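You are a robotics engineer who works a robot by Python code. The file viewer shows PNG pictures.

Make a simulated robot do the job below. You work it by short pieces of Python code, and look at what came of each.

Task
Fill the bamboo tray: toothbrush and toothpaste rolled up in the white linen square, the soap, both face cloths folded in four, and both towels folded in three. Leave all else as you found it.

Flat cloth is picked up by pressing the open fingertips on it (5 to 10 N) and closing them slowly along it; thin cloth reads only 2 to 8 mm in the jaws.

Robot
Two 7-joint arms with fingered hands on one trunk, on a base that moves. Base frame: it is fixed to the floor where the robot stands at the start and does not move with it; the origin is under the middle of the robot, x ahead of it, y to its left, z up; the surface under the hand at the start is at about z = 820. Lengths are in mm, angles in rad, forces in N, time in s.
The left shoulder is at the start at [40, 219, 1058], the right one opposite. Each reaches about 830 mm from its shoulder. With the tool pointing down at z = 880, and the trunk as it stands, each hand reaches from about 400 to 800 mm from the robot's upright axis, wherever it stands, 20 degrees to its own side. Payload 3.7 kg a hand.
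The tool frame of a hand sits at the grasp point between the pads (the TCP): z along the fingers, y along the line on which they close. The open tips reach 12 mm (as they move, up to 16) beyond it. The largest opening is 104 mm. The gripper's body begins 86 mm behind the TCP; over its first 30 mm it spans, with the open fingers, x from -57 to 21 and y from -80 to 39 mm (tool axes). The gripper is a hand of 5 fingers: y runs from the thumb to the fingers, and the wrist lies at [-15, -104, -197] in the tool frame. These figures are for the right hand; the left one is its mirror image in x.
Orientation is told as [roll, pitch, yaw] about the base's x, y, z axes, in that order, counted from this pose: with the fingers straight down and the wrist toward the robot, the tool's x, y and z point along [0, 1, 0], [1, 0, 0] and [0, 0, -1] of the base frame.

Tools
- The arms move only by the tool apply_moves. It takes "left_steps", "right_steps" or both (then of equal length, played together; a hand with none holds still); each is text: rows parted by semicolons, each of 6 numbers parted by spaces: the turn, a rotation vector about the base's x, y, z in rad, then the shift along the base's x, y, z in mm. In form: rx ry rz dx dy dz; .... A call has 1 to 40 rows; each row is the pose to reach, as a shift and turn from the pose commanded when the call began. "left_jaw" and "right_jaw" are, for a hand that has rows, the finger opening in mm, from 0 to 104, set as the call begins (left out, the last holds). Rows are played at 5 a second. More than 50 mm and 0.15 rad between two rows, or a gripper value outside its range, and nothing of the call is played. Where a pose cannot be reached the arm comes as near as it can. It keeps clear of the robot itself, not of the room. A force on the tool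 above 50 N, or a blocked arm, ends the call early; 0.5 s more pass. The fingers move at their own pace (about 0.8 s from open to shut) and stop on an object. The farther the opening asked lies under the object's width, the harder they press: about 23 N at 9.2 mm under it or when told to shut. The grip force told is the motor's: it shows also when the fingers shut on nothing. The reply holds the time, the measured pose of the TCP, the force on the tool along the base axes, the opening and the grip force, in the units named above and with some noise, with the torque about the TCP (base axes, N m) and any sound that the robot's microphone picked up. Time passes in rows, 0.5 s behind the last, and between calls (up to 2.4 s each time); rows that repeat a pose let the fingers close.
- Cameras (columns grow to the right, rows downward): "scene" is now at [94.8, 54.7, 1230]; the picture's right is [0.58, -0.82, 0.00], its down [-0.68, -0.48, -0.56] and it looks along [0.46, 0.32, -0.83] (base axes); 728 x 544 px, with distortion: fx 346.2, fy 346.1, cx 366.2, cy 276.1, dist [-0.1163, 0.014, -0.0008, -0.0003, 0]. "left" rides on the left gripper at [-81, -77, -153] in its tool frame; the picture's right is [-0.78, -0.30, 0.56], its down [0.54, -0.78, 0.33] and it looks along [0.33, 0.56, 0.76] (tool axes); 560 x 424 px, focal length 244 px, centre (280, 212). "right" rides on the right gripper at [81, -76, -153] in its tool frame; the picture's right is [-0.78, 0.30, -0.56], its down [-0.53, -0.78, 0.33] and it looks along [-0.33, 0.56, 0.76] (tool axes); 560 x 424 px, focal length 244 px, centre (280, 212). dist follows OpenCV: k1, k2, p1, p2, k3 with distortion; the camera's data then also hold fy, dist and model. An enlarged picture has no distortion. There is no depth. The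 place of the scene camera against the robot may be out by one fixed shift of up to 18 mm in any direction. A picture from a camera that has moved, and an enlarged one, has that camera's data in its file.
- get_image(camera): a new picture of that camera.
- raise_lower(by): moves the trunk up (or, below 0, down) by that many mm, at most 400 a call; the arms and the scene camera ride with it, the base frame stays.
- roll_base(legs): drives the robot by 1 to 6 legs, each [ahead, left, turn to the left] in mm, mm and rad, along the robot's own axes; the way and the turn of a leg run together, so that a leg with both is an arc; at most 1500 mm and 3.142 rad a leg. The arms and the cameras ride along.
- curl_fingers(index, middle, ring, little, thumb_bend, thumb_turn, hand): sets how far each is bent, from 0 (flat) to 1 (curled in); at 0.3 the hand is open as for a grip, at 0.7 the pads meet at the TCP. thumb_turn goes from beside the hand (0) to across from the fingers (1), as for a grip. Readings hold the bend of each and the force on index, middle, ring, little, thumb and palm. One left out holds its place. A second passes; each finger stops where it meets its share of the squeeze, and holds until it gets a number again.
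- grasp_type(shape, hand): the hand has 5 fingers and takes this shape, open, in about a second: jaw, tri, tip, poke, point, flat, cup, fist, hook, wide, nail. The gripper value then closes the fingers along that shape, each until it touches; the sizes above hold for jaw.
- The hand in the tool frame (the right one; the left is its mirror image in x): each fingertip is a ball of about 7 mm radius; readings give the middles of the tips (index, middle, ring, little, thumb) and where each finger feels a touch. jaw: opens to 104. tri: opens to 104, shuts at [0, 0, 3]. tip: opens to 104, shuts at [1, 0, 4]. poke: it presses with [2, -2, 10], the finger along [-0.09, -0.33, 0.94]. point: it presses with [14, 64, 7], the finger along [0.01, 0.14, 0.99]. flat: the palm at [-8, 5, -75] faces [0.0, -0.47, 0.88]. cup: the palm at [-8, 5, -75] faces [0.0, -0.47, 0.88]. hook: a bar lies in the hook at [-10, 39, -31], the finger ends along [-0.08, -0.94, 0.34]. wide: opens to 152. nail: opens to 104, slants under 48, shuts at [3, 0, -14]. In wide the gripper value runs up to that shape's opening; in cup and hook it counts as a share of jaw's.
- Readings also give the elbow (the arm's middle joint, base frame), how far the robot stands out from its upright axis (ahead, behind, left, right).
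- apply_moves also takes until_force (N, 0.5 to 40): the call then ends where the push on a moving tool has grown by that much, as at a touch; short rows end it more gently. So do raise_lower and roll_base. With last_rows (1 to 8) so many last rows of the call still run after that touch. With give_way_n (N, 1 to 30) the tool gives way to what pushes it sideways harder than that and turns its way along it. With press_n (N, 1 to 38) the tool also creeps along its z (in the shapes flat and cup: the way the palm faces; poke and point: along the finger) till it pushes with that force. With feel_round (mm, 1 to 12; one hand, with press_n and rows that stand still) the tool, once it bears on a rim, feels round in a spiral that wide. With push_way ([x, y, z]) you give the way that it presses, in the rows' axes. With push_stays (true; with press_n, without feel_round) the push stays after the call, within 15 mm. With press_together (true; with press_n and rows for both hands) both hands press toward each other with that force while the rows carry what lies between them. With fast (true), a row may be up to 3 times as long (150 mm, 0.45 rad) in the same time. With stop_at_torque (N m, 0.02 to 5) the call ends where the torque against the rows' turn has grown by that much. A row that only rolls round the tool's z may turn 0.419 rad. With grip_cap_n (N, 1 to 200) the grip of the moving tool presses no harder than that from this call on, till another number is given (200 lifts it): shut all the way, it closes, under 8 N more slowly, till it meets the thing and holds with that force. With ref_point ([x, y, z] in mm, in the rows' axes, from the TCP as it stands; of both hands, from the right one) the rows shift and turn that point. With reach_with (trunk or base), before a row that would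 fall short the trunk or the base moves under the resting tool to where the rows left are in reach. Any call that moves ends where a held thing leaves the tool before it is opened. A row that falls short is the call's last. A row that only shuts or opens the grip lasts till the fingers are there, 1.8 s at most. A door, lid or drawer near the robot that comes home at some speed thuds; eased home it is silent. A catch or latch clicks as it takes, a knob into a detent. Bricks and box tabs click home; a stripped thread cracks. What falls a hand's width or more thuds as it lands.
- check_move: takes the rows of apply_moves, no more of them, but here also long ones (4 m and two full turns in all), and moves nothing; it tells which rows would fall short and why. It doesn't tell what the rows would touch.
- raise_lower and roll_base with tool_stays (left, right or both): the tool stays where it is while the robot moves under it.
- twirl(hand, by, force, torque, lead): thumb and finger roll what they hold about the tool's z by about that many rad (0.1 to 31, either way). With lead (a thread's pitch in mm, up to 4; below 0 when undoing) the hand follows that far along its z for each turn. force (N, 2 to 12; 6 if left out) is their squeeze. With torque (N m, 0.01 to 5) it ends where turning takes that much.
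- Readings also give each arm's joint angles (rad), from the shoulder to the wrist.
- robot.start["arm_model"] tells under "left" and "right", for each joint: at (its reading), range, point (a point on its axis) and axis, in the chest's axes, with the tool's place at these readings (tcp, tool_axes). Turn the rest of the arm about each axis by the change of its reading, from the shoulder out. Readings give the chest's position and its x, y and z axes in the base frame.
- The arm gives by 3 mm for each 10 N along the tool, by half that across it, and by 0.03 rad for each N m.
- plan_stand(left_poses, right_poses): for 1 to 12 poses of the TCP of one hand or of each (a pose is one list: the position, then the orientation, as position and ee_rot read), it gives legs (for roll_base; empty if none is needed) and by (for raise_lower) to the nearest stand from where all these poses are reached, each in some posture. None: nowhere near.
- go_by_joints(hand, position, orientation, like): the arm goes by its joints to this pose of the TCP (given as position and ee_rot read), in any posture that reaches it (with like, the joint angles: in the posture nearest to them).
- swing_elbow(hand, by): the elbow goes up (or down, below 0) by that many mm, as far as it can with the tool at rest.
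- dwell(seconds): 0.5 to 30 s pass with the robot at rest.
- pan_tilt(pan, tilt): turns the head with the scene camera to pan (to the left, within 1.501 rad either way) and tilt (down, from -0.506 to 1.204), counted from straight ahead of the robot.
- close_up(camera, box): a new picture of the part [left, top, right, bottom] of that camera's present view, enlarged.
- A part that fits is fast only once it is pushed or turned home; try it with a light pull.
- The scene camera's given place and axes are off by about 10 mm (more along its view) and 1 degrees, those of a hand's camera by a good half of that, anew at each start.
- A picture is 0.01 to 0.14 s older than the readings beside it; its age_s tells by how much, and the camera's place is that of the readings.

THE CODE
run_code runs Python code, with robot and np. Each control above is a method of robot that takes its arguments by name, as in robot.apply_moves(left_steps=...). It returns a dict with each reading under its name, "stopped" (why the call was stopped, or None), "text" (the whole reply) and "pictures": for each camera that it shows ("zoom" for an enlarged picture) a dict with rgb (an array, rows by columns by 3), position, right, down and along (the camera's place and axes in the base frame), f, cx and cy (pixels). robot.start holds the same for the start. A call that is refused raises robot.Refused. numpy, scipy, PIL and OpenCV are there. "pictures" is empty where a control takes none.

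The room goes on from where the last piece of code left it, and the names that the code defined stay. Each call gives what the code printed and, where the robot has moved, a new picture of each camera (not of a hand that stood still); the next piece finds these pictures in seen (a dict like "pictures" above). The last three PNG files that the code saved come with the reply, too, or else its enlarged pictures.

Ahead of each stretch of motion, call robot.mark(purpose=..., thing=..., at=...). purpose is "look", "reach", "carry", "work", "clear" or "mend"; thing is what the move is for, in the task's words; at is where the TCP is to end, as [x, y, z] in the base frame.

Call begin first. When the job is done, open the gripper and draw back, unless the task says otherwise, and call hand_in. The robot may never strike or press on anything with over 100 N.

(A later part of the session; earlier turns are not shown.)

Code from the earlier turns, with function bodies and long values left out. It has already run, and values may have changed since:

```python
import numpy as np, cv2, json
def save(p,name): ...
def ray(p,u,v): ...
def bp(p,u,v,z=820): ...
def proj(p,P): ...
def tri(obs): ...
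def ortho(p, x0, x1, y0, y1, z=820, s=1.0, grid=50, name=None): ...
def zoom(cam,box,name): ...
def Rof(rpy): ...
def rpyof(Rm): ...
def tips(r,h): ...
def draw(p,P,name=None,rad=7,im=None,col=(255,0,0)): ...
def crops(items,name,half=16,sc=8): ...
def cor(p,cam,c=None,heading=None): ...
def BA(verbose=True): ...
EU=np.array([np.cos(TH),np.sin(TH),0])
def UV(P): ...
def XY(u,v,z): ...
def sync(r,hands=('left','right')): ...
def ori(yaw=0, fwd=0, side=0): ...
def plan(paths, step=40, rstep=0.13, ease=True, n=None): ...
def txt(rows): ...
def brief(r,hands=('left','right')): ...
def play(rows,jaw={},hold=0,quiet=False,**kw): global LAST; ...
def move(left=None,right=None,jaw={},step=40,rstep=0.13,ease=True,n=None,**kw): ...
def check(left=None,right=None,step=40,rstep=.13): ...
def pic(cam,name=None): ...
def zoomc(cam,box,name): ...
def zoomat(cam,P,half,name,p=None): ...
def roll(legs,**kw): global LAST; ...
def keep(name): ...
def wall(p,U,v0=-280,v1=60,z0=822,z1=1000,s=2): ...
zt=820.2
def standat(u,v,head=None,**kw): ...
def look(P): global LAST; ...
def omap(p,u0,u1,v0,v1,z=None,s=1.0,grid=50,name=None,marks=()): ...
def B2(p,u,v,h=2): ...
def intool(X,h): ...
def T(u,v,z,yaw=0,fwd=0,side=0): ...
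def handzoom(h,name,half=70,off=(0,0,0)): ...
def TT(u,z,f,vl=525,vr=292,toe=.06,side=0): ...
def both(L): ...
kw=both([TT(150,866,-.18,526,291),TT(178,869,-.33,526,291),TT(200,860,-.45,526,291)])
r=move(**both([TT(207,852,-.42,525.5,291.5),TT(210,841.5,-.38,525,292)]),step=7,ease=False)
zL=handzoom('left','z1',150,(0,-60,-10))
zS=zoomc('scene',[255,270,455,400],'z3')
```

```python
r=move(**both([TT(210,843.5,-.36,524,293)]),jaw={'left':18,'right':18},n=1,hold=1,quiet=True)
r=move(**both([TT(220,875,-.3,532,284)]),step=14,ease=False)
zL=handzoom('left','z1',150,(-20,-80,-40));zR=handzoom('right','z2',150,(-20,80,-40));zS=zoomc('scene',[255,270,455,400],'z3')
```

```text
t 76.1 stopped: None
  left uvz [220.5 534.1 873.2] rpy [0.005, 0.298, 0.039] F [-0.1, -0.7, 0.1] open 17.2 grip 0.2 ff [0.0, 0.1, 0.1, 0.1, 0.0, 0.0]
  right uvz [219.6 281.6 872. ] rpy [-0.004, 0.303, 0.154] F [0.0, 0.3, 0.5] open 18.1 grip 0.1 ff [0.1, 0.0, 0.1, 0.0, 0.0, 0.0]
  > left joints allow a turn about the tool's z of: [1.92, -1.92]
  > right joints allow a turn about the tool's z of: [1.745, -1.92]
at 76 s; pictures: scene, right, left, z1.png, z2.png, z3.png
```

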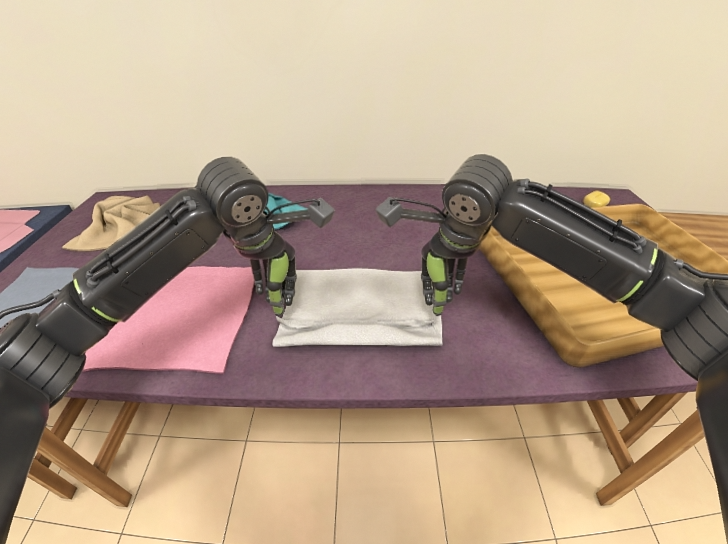

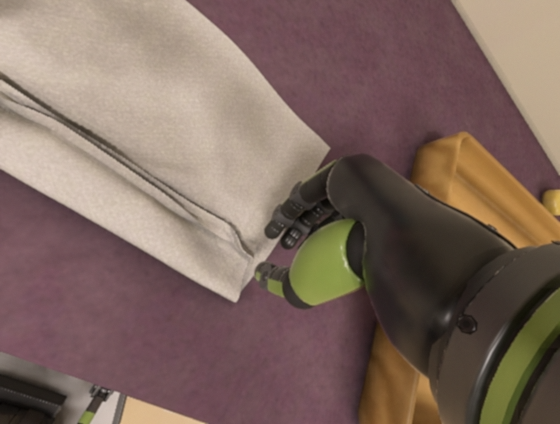

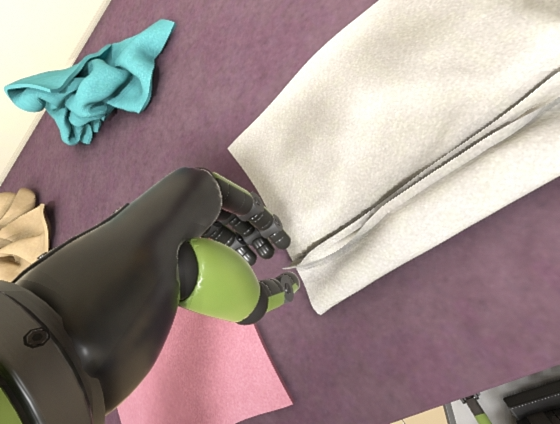

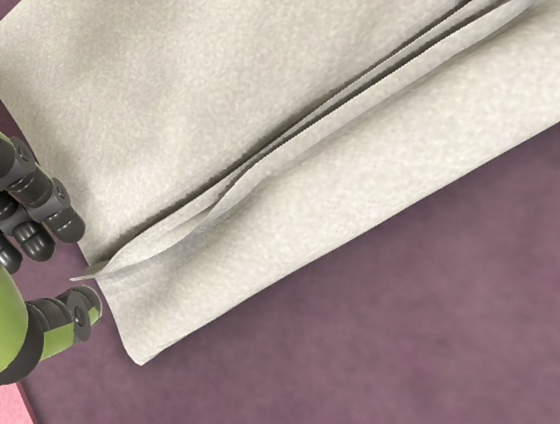

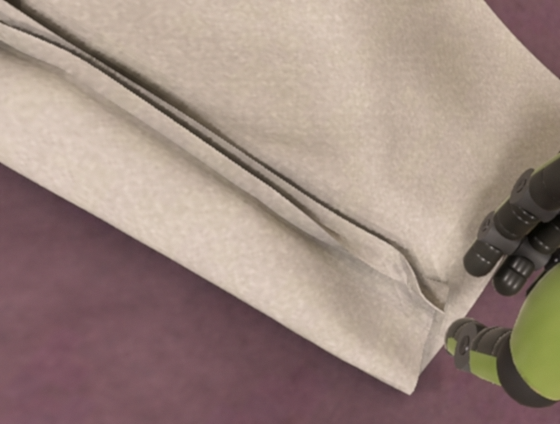

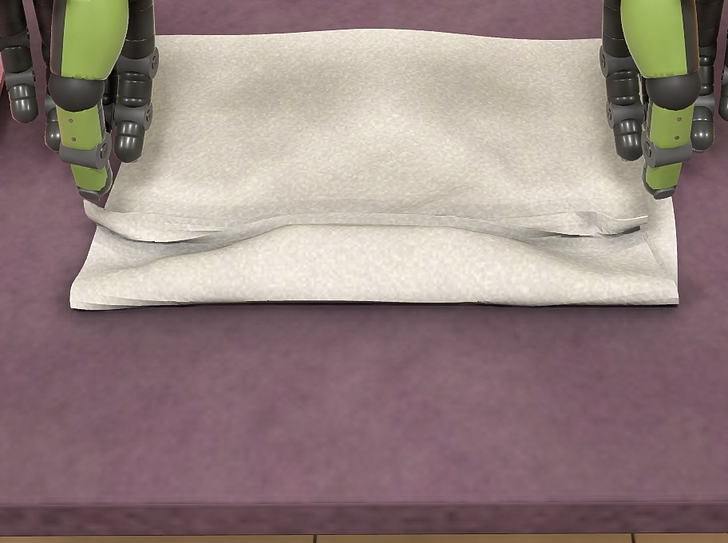

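```python
kw=dict(left=[T(195,500,885,0,0.05),T(150,410,850,0,.42)],right=[T(260,235,910,.35,-.15),T(330,190,925,.75,0)])
kw['left'][1]=T(160,410,875,0,.42)
check(**kw)
robot.mark(purpose='reach',thing='the wrapped bundle, to roll it',at=list(XY(160,410,875)))
r=move(**kw,jaw={'right':70})
r=robot.grasp_type(shape='flat',hand='left');LAST=r;print(r['left_fingertips'],r['left_bend'],r['left_elbow'])
zR=zoomat('right',XY(200,408,860),150,'z2');zS=zoomc('scene',[235,230,475,410],'z3')
```

```text
8 rows: every row is in reach
left fingertips at the last pose, as now bent (base frame): [[134.0, 421.0, 875.0], [132.0, 438.0, 875.0], [130.0, 454.0, 878.0], [124.0, 469.0, 891.0], [103.0, 424.0, 863.0]]
right fingertips at the last pose, as now bent (base frame): [[315.0, 237.0, 918.0], [327.0, 225.0, 918.0], [339.0, 215.0, 922.0], [352.0, 206.0, 934.0], [297.0, 208.0, 919.0]]
t 78.1 stopped: None
  left uvz [160.1 411.9 873.4] rpy [0.003, -0.425, 0.108] F [-0.3, 0.3, -0.5] open 17.2 grip 0.1 ff [0.0, 0.1, 0.1, 0.0, 0.0, 0.0]
  right uvz [329.5 186.7 922.1] rpy [-0.002, 0.001, 0.851] F [-0.2, 0.1, -0.5] open 69.6 grip 0.1 ff [0.0, 0.1, 0.0, 0.0, 0.0, 0.0]
  > left joints allow a turn about the tool's z of: [4.538, -0.175]
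  > right joints allow a turn about the tool's z of: [2.269, -0.524]
[[-11.9, 94.0, -22.1], [10.9, 102.8, -16.0], [32.5, 94.4, -20.8], [54.8, 68.5, -28.7], [-44.4, 53.9, -46.2]] [0.02, 0.02, 0.03, 0.11, 0.73, 0.21] [-65.1, 707.2, 942.3]
at 79 s; pictures: scene, right, left, z2.png, z3.png
```

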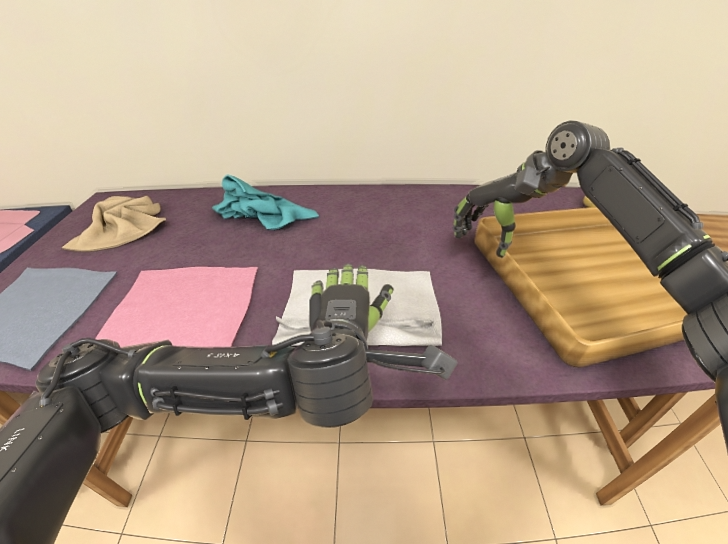

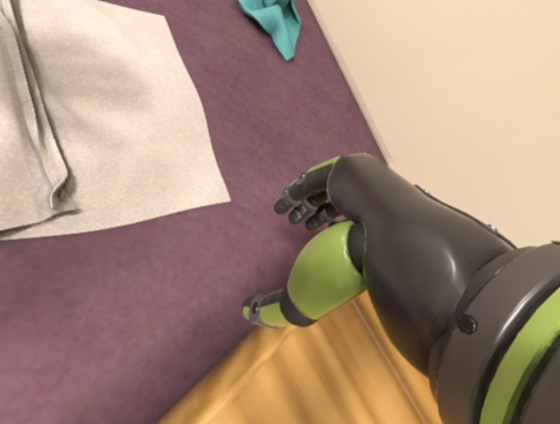

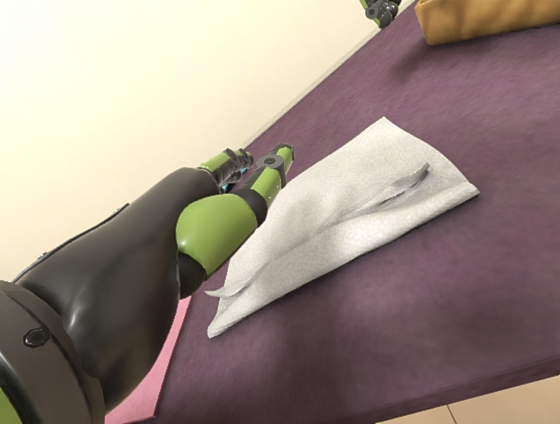

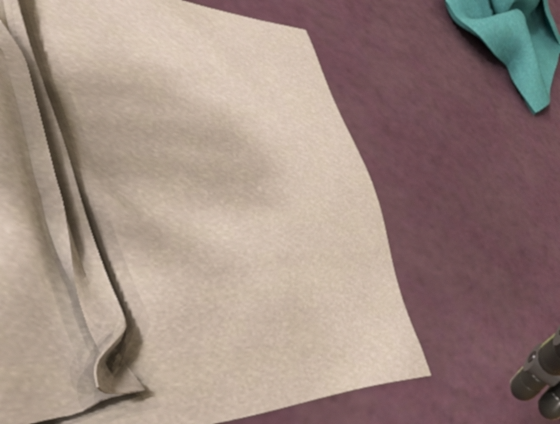

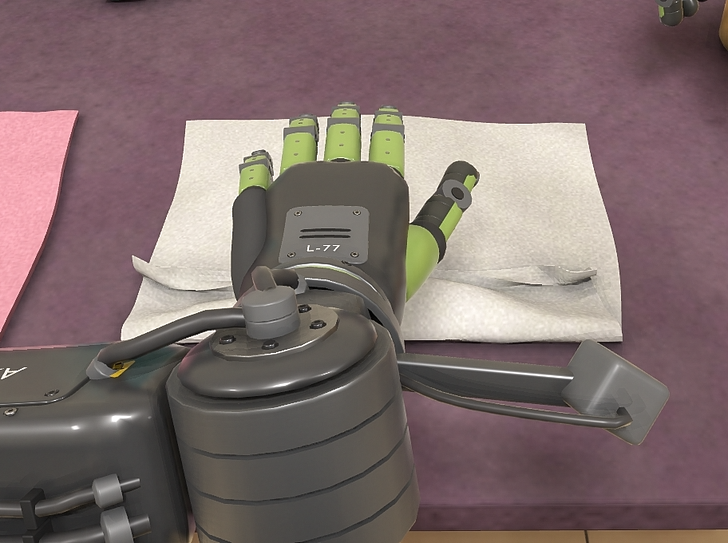

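```python
sync(LAST)
kw=dict(left=[T(135,401,825,0,.48),T(129,400,793,0,.49)])
check(**kw)
robot.mark(purpose='work',thing='roll the linen square round toothbrush and toothpaste',at=list(XY(129,400,790)))
r=move(**kw,step=[30,12])
r=move(left=[(None,None)],hold=4,press_n=4)
print(r['left_elbow'],UV(tips(r,'left')))
zL=zoomat('left',XY(195,390,840),130,'z1');zS=zoomc('scene',[245,250,465,410],'z3')
```

```text
4 rows: every row is in reach
left fingertips at the last pose, as now bent (base frame): [[161.0, 405.0, 857.0], [170.0, 429.0, 855.0], [158.0, 449.0, 855.0], [129.0, 470.0, 850.0], [118.0, 369.0, 858.0]]
t 80.5 stopped: None
  left uvz [128.4 398.9 792.6] rpy [-0.001, -0.491, 0.099] F [-0.4, 1.1, 0.3] open 0.0 grip 0.1 ff [0.0, 0.1, 0.1, 0.0, 0.0, 0.1]
  > left joints allow a turn about the tool's z of: [1.745, -0.873]
t 81.8 stopped: None
  left uvz [127.7 399.1 782.8] rpy [-0.001, -0.491, 0.099] F [-0.9, 0.6, 0.7] open 0.0 grip 0.1 ff [0.0, 0.0, 0.0, 0.1, 0.0, 0.0]
  > left joints allow a turn about the tool's z of: [1.92, -0.349]
[-91.2, 700.3, 894.0] [[200.7 387.3 849.6]
 [212.1 410.  850.7]
 [202.3 431.1 849.1]
 [176.5 454.3 850.2]
 [155.4 359.2 850.2]]
at 82 s; pictures: scene, left, z1.png, z3.png
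```

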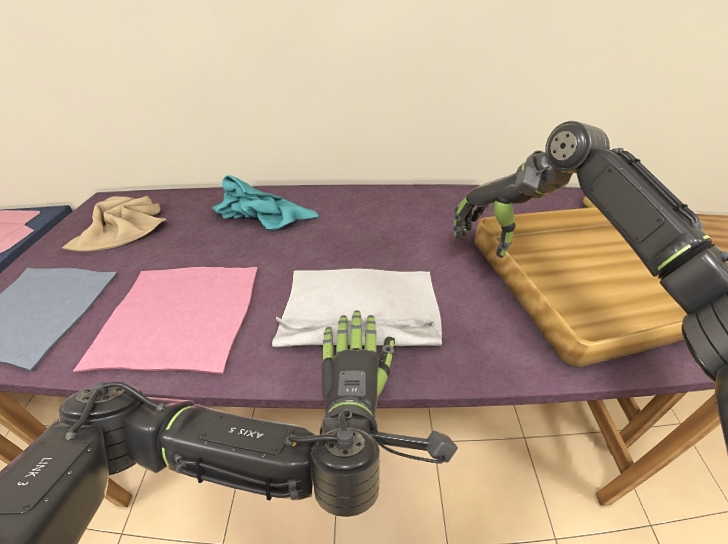

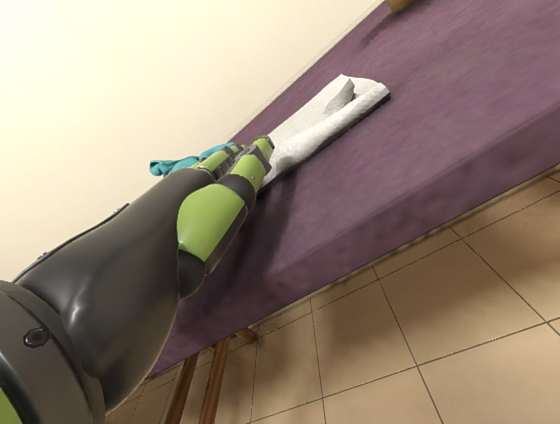

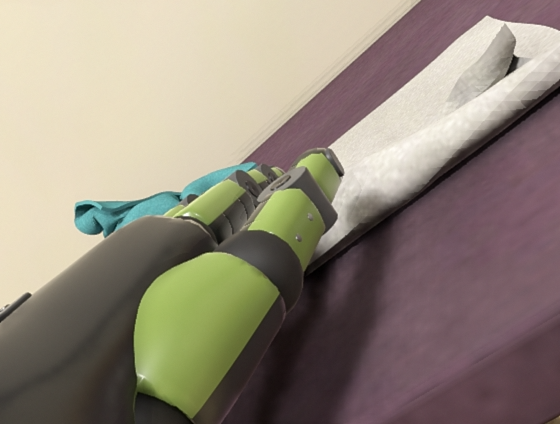

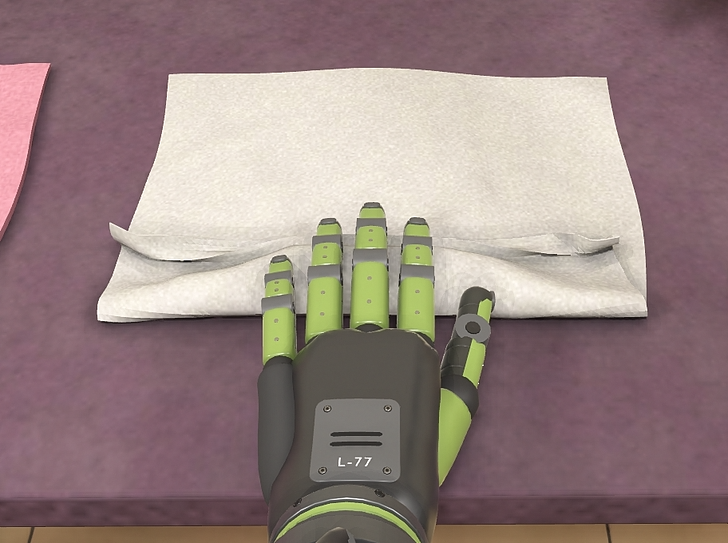

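```python
def rollrows(d,step,pre=0,dz=0):
    n=int(round(abs(d)/step));k=np.r_[np.zeros(pre),np.arange(1,n+1)/n]
    return np.c_[np.zeros((len(k),3)),np.outer(k,d*EU+[0,0,dz])]
r=play({'left':rollrows(60,6,pre=2)},press_n=4)
print(r['left_elbow'],UV(tips(r,'left')))
zL=zoomat('left',XY(220,370,840),130,'z1');zS=zoomc('scene',[245,240,465,400],'z3');zR=zoomat('right',XY(230,408,830),150,'z2')
```

```text
t 84.7 stopped: None
  left uvz [189.6 398.4 776.9] rpy [0.005, -0.509, 0.096] F [0.7, 0.3, 4.5] open 0.0 grip 0.2 ff [0.1, 0.0, 0.4, 0.0, 0.0, 0.1]
  > left joints allow a turn about the tool's z of: [1.745, -1.047]
[-83.2, 698.6, 899.5] [[261.9 385.8 848.1]
 [272.7 409.  846.3]
 [264.2 430.4 847.3]
 [237.1 453.3 845.4]
 [216.  358.2 844.5]]
at 86 s; pictures: scene, left, z1.png, z3.png, z2.png
```

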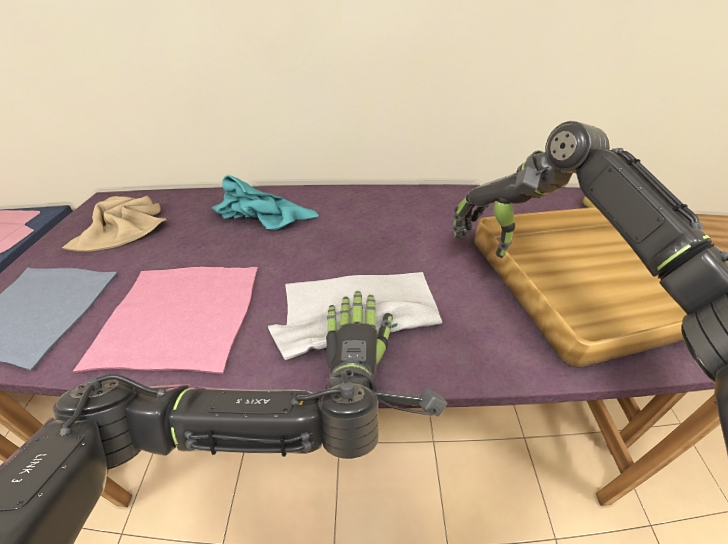

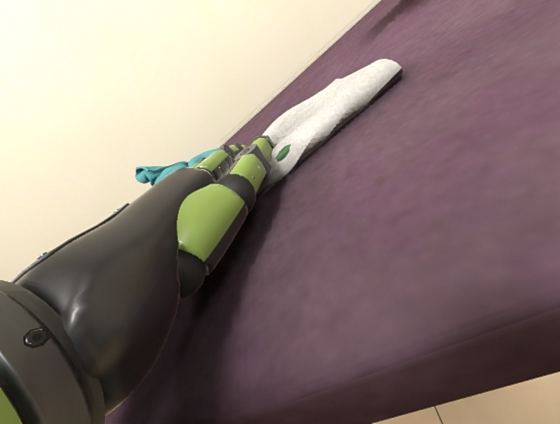

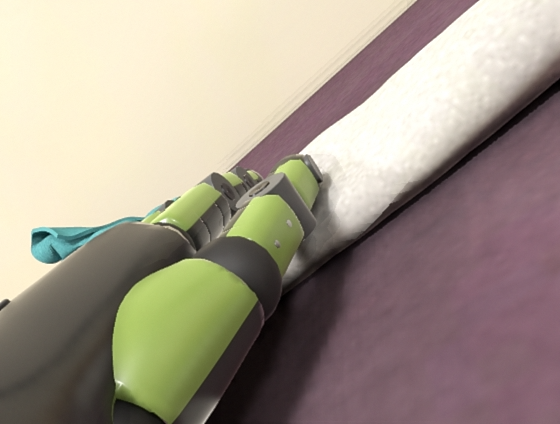

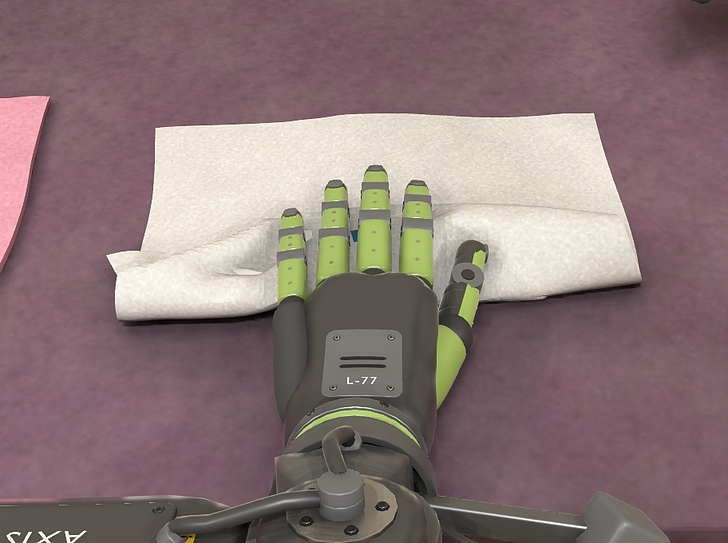

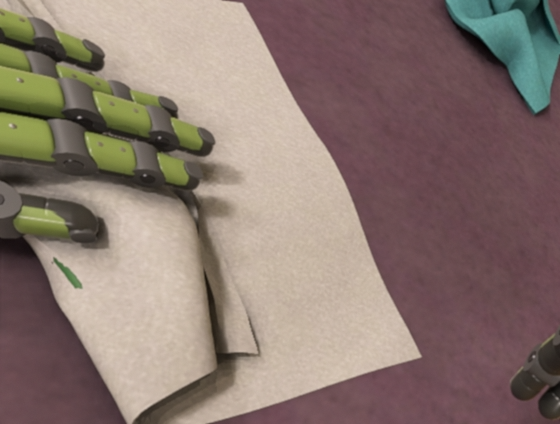

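```python
A=keep('f')
zS=zoomc('scene',[315,285,405,352],'z1');zR=zoomc('right',[0,0,160,121],'z2');zR2=zoomc('right',[0,100,200,251],'z3')
```

```text
at 89 s; pictures: z1.png, z2.png, z3.png
```

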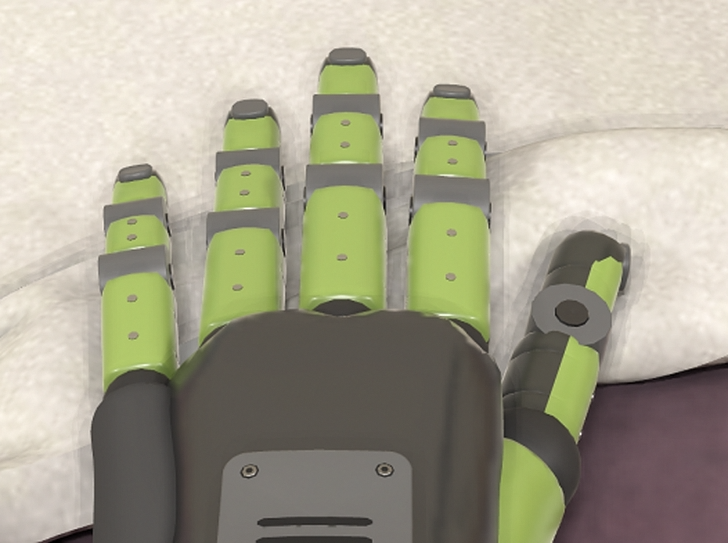

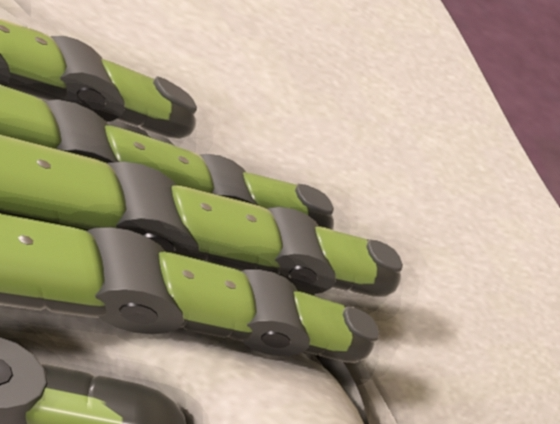

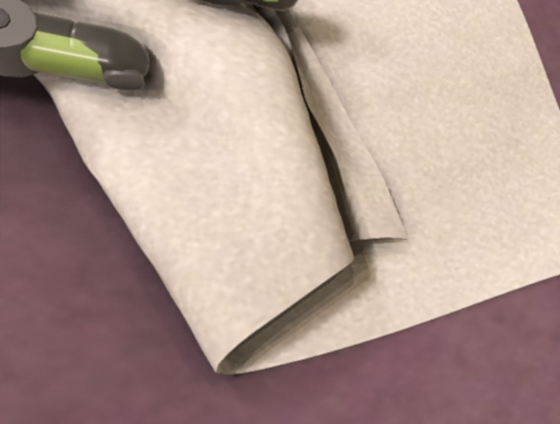

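```python
robot.mark(purpose='look',thing='the linen roll',at=list(XY(100,400,820)))
r=move(left=[T(186,399,805,0,.49),T(100,400,820,0,.49)],step=[14,35])
zL=zoomat('left',XY(210,390,835),150,'z1');zS=zoomc('scene',[255,255,455,400],'z3');zR=zoomat('right',XY(210,408,830),130,'z2')
```

```text
t 90.3 stopped: None
  left uvz [ 97.5 400.  816.9] rpy [-0.002, -0.471, 0.102] F [-0.1, 0.5, 0.6] open 0.0 grip 0.1 ff [0.0, 0.0, 0.0, 0.0, 0.0, 0.0]
  > left joints allow a turn about the tool's z of: [5.236, -0.524]
at 90 s; pictures: scene, left, z1.png, z3.png, z2.png
```

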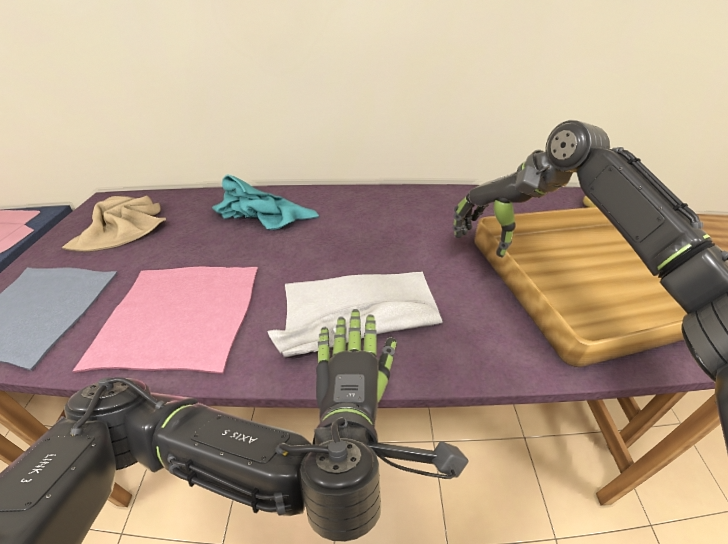

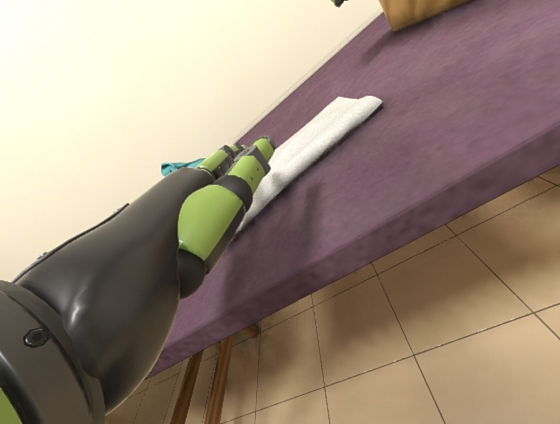

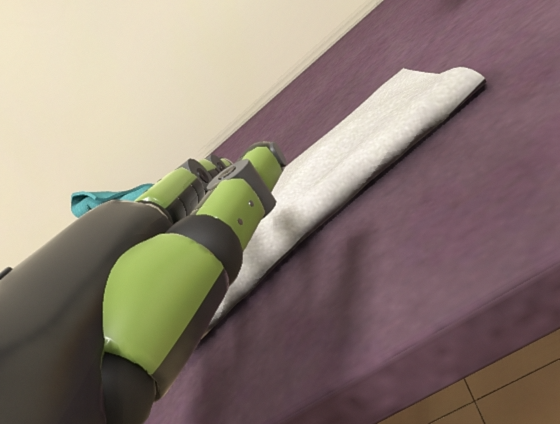

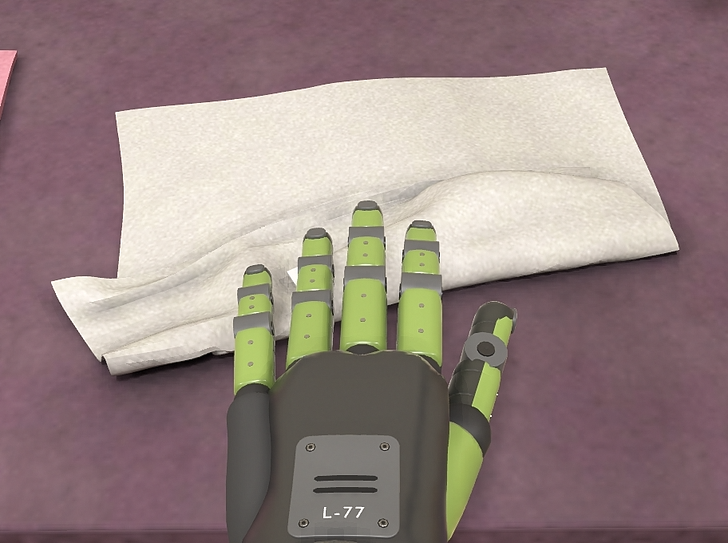

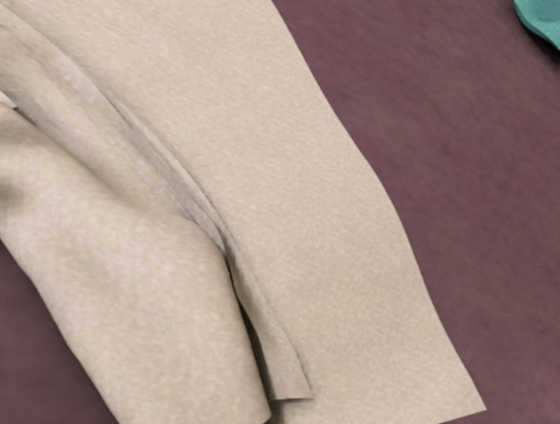

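```python
kw=dict(left=[T(120,480,870,0,.3),T(160,580,900,0,0)],right=[T(290,215,920,.4,0),T(235,245,900,.1,0)])
check(**kw)
robot.mark(purpose='mend',thing='flap of the linen square',at=list(XY(160,580,900)))
r=move(**kw,jaw={'right':34})
r=robot.grasp_type(shape='jaw',hand='left');LAST=r
zL=zoomat('left',XY(190,480,825),170,'z1');zR=zoomat('right',XY(230,350,825),170,'z2');zS=zoomc('scene',[255,255,455,400],'z3')
```

```text
7 rows: every row is in reach
left fingertips at the last pose, as now bent (base frame): [[197.0, 591.0, 920.0], [205.0, 615.0, 914.0], [191.0, 635.0, 915.0], [169.0, 656.0, 931.0], [160.0, 559.0, 943.0]]
right fingertips at the last pose, as now bent (base frame): [[248.0, 283.0, 896.0], [251.0, 266.0, 896.0], [255.0, 251.0, 899.0], [258.0, 236.0, 912.0], [166.0, 260.0, 897.0]]
t 92.1 stopped: None
  left uvz [159.9 581.4 899. ] rpy [-0.008, 0.018, 0.098] F [-0.4, -0.1, -0.1] open 0.0 grip 0.0 ff [0.0, 0.0, 0.1, 0.0, 0.1, 0.0]
  right uvz [234.2 246.4 900.8] rpy [0.001, -0.003, 0.197] F [0.7, -0.1, -0.3] open 33.6 grip 0.1 ff [0.0, 0.0, 0.0, 0.0, 0.1, 0.1]
  > left joints allow a turn about the tool's z of: [3.665, -2.094]
  > right joints allow a turn about the tool's z of: [2.443, -2.269]
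at 93 s; pictures: scene, right, left, z1.png, z2.png, z3.png
```

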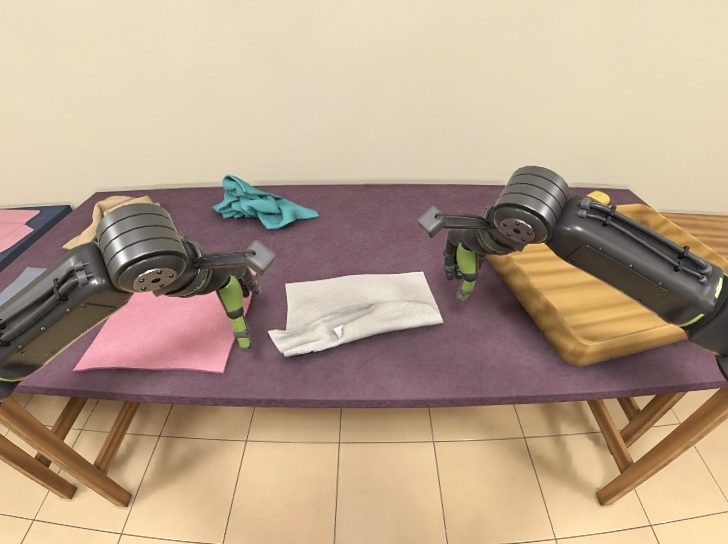

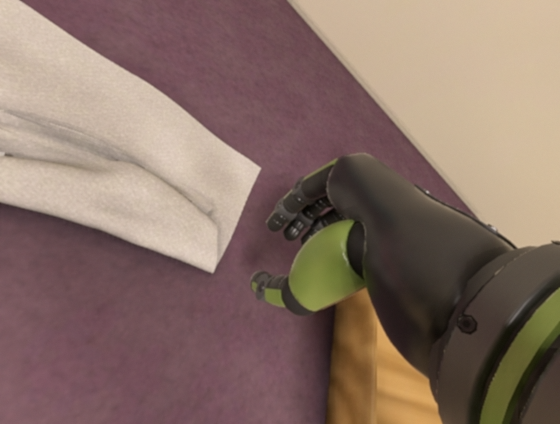

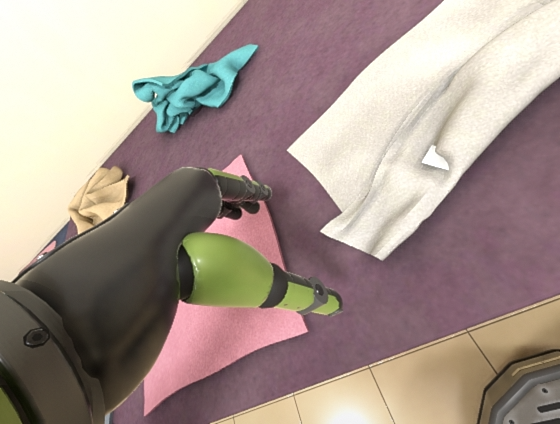

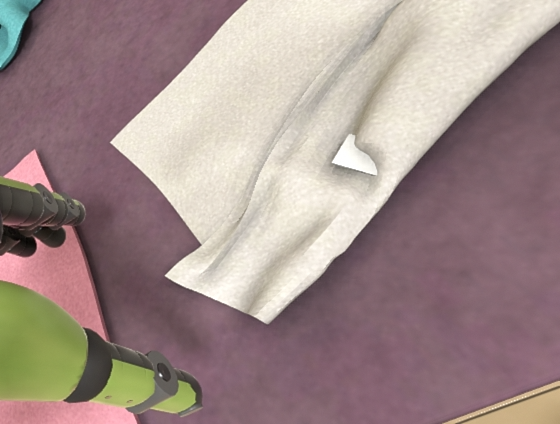

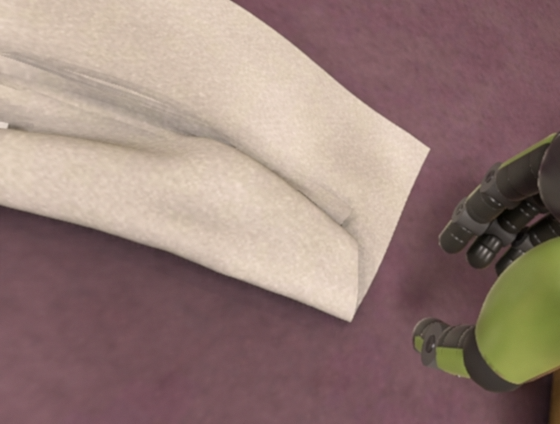

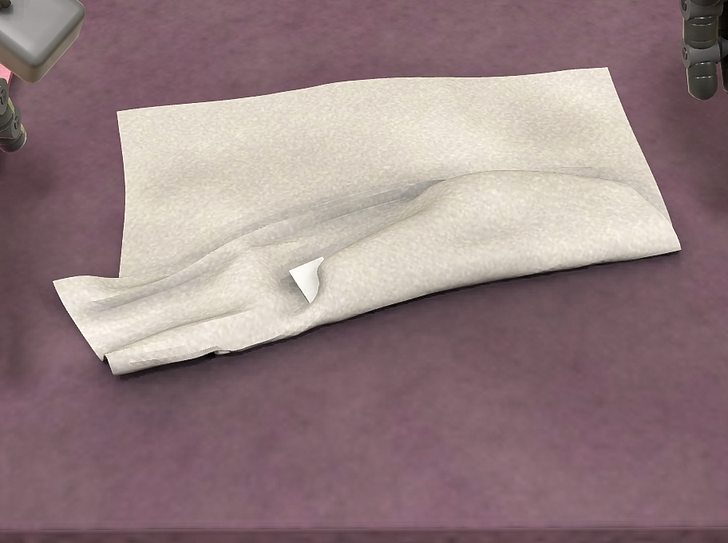

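```python
A=keep('g')
omap(zS,110,380,240,580,z=zt+3,s=3,grid=20,name='o1')
zR=zoomc('right',[60,110,290,284],'z2');omap(zR,170,380,240,470,z=zt+3,s=3,grid=20,name='o2')
omap(zL,110,380,340,580,z=zt+3,s=3,grid=20,name='o3')
print('crimp',UV(tri([(zS,289,270),(zL,332,162)])[0]),UV(tri([(zS,310,303),(zL,377,175)])[0]))
```

```text
crimp [199.1 449.  833.9] [180.2 438.1 832.8]
at 93 s; pictures: z2.png, o2.png, o3.png
```

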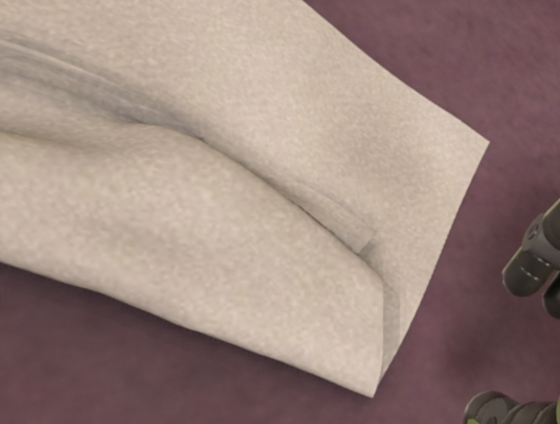

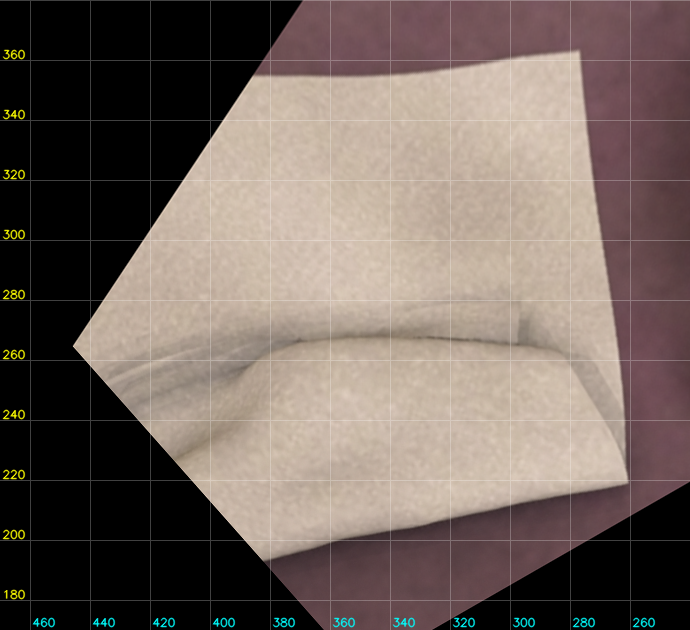

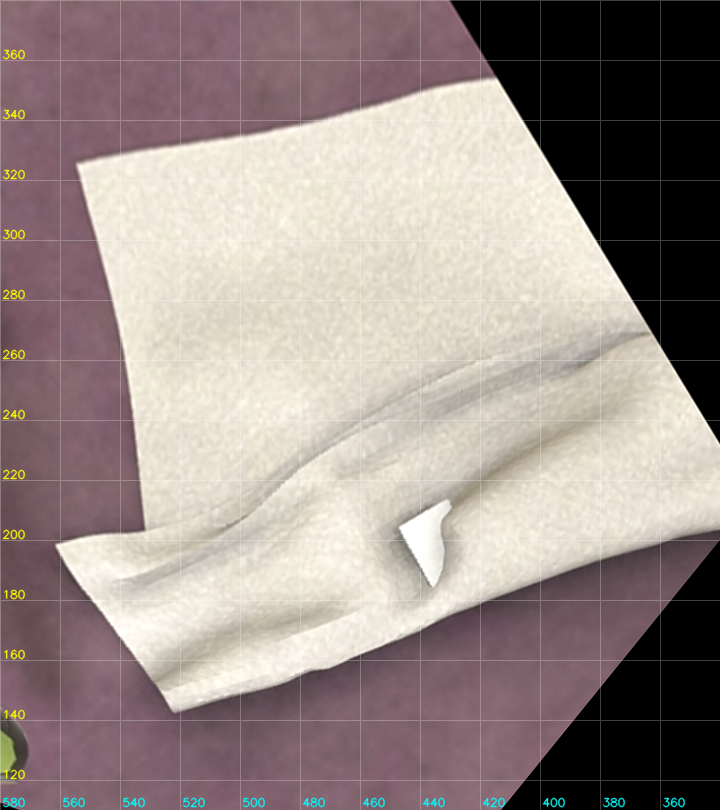

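```python
sync(LAST)
robot.mark(purpose='mend',thing='flap of the linen square',at=list(XY(178,534,832)))
r=move(left=[T(174,548,868,.25,0),T(178,534,846,.32,.01),T(178,534,834,.32,.015)],jaw={'left':26},step=[16,12,7],quiet=True)
r=move(left=[(None,None)],hold=3,press_n=7)
zL=handzoom('left','z1',80)
r=move(left=[(None,None)],hold=4,press_n=7,jaw={'left':0});print(r['left_fingertips'])
zL=handzoom('left','z2',80)
```

```text
t 96.3 stopped: None
  left uvz [177.  532.7 833. ] rpy [-0.006, -0.01, 0.427] F [-1.0, 0.6, 10.1] open 25.9 grip 0.0 ff [0.1, 0.1, 0.0, 0.0, 4.0, 0.1]
  > left_touch: [-, -, -, -, [-3.6, -24.1, 11.9]]
  > left joints allow a turn about the tool's z of: [4.189, -1.571]
t 97.8 stopped: None
  left uvz [179.4 533.5 833.7] rpy [-0.005, -0.017, 0.427] F [0.7, 0.9, 8.8] open 0.0 grip 0.1 ff [0.0, 0.0, 0.0, 0.0, 2.3, 0.0]
  > left_touch: [-, -, -, -, [-2.7, -11.0, 13.1]]
  > left joints allow a turn about the tool's z of: [4.189, -1.571]
[[-5.9, 6.9, 3.7], [11.5, 3.1, 4.4], [26.4, 0.5, 0.7], [43.4, 1.8, -12.1], [0.5, -7.2, 3.9]]
at 98 s; pictures: scene, left, z1.png, z2.png
```

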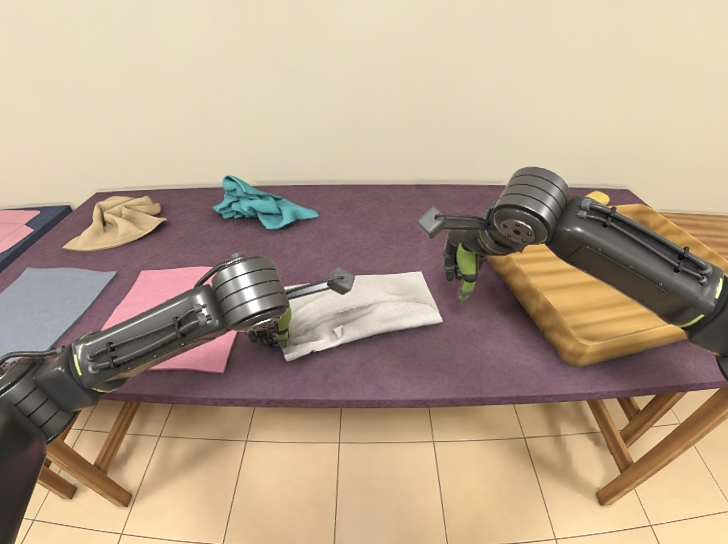

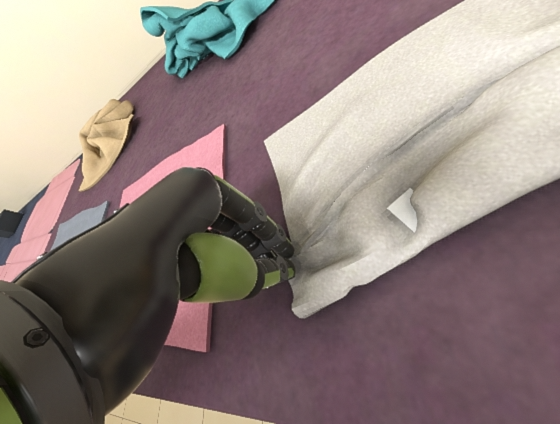

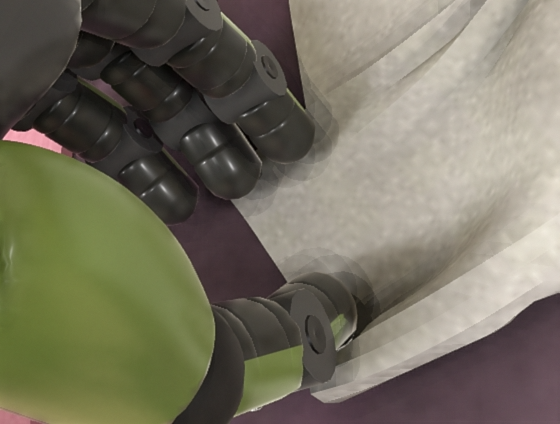

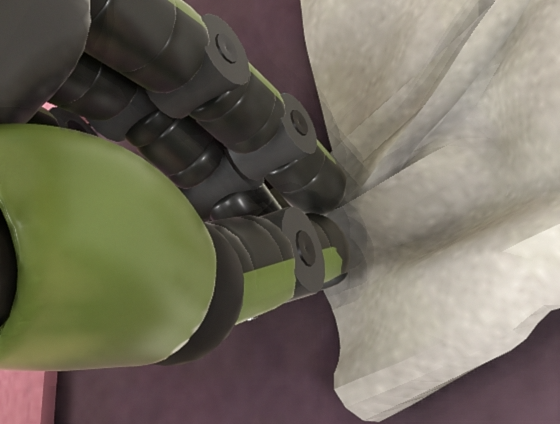

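```python
r=move(left=[T(177,533,850,.32,0),T(160,530,872,.28,0)],step=10)
zL=handzoom('left','z1',150,(20,-50,-40));zS=zoomc('scene',[255,255,455,400],'z3')
```

```text
!! left off by [-2.3 -1.  -6.5]
t 100.4 stopped: None
  left uvz [157.6 529.2 865.5] rpy [0.006, 0.008, 0.382] F [-0.1, 0.3, -0.1] open 0.0 grip 23.0 ff [0.0, 0.0, 0.0, 0.0, 0.0, 0.0]
  > left joints allow a turn about the tool's z of: [4.189, -1.92]
at 101 s; pictures: scene, left, z1.png, z3.png
```

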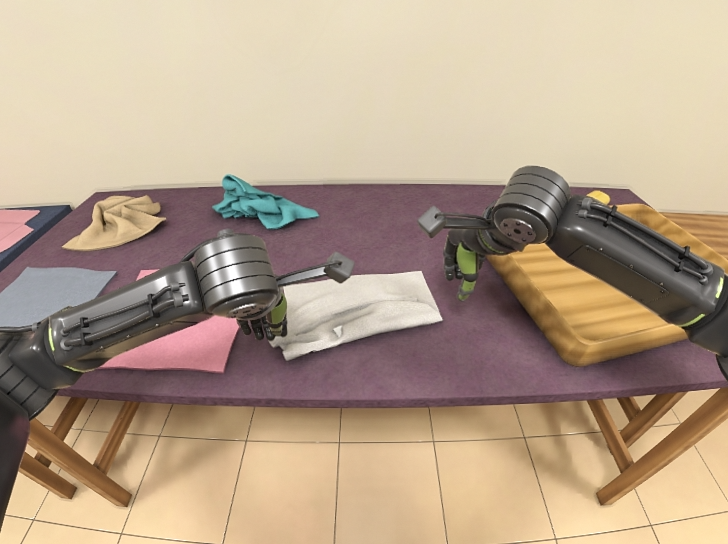

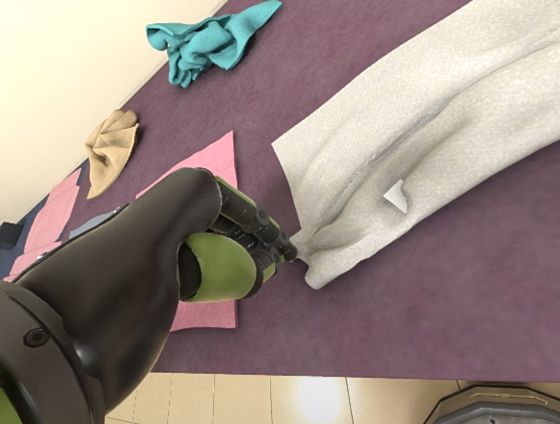

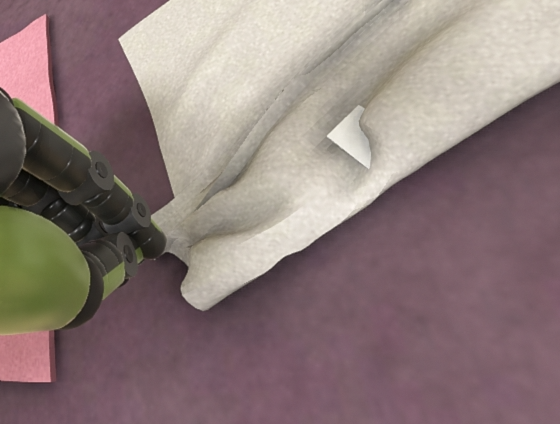

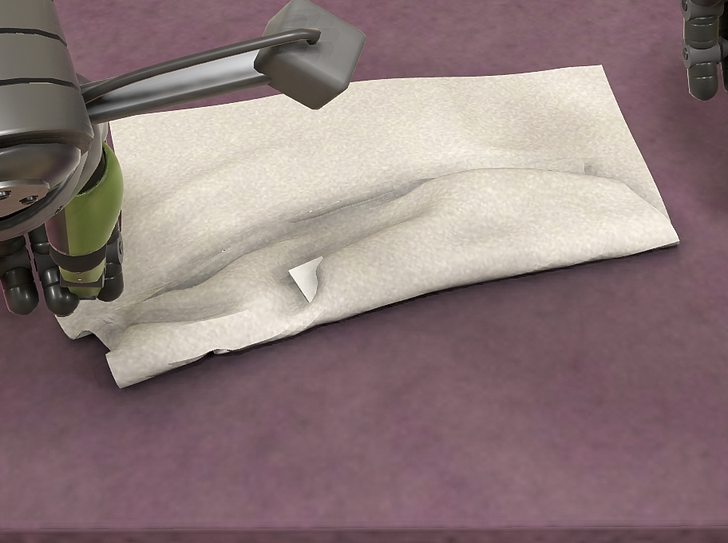

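```python
FLc=B2(zL,120,40);FRc=B2(zS,603,65);print(FLc,FRc,B2(zS,560,69),B2(zS,150,108),B2(zS,630,125),B2(zL,150,120))
sync(LAST)
def F(c,inu,inv,yaw): # point inside a corner, in a frame turned by yaw
    return np.array(c[:2])+inu*np.array([np.cos(yaw),np.sin(yaw)])+inv*np.array([-np.sin(yaw),np.cos(yaw)])
yw=0.14
pl=F(FLc,-34,-24,yw);pr=F(FRc,-35,22,yw);print(pl,pr)
kw=dict(left=[T(pl[0]-30,pl[1],868,yw,0),T(*pl,848,yw-.06,.0),T(*pl,834,yw-.06,.0)],right=[T(pr[0]-20,pr[1]-12,868,yw+.04,0),T(*pr,848,yw+.06,0),T(*pr,834,yw+.06,0)])
check(**kw)
robot.mark(purpose='mend',thing='far edge of the linen square',at=list(XY(*pr,832)))
r=move(**kw,jaw={'left':42,'right':42},step=[30,16,7],quiet=True)
r=move(left=[(None,None)],right=[(None,None)],hold=3,press_n=7)
zL=handzoom('left','z1',90);zR=handzoom('right','z2',90)
```

```text
[316.7 556.2 822.2] [366.5 278.9 822.2] [363.  304.1 822.2] [329.6 535.  822.2] [314.  270.9 822.2] [247.7 539.9 822.2]
[286.4 527.7] [328.8 295.8]
5 rows: every row is in reach
left fingertips at the last pose, as now bent (base frame): [[237.0, 547.0, 831.0], [231.0, 565.0, 832.0], [230.0, 581.0, 834.0], [230.0, 598.0, 847.0], [238.0, 556.0, 836.0]]
right fingertips at the last pose, as now bent (base frame): [[317.0, 340.0, 831.0], [322.0, 324.0, 831.0], [328.0, 309.0, 835.0], [334.0, 295.0, 847.0], [272.0, 320.0, 832.0]]
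t 106.2 stopped: None
  left uvz [287.8 528.  833.3] rpy [0.002, -0.002, 0.182] F [-0.9, -0.2, 7.2] open 41.0 grip 0.1 ff [0.0, 0.0, 0.0, 0.0, 0.2, 0.0]
  right uvz [327.5 296.4 832. ] rpy [-0.002, -0.005, 0.295] F [-0.9, -0.3, 7.2] open 42.1 grip 0.1 ff [0.1, 0.1, 0.0, 0.0, 0.1, 0.1]
  > left joints allow a turn about the tool's z of: [1.92, -1.745]
  > right joints allow a turn about the tool's z of: [1.571, -1.222]
at 106 s; pictures: scene, right, left, z1.png, z2.png
```

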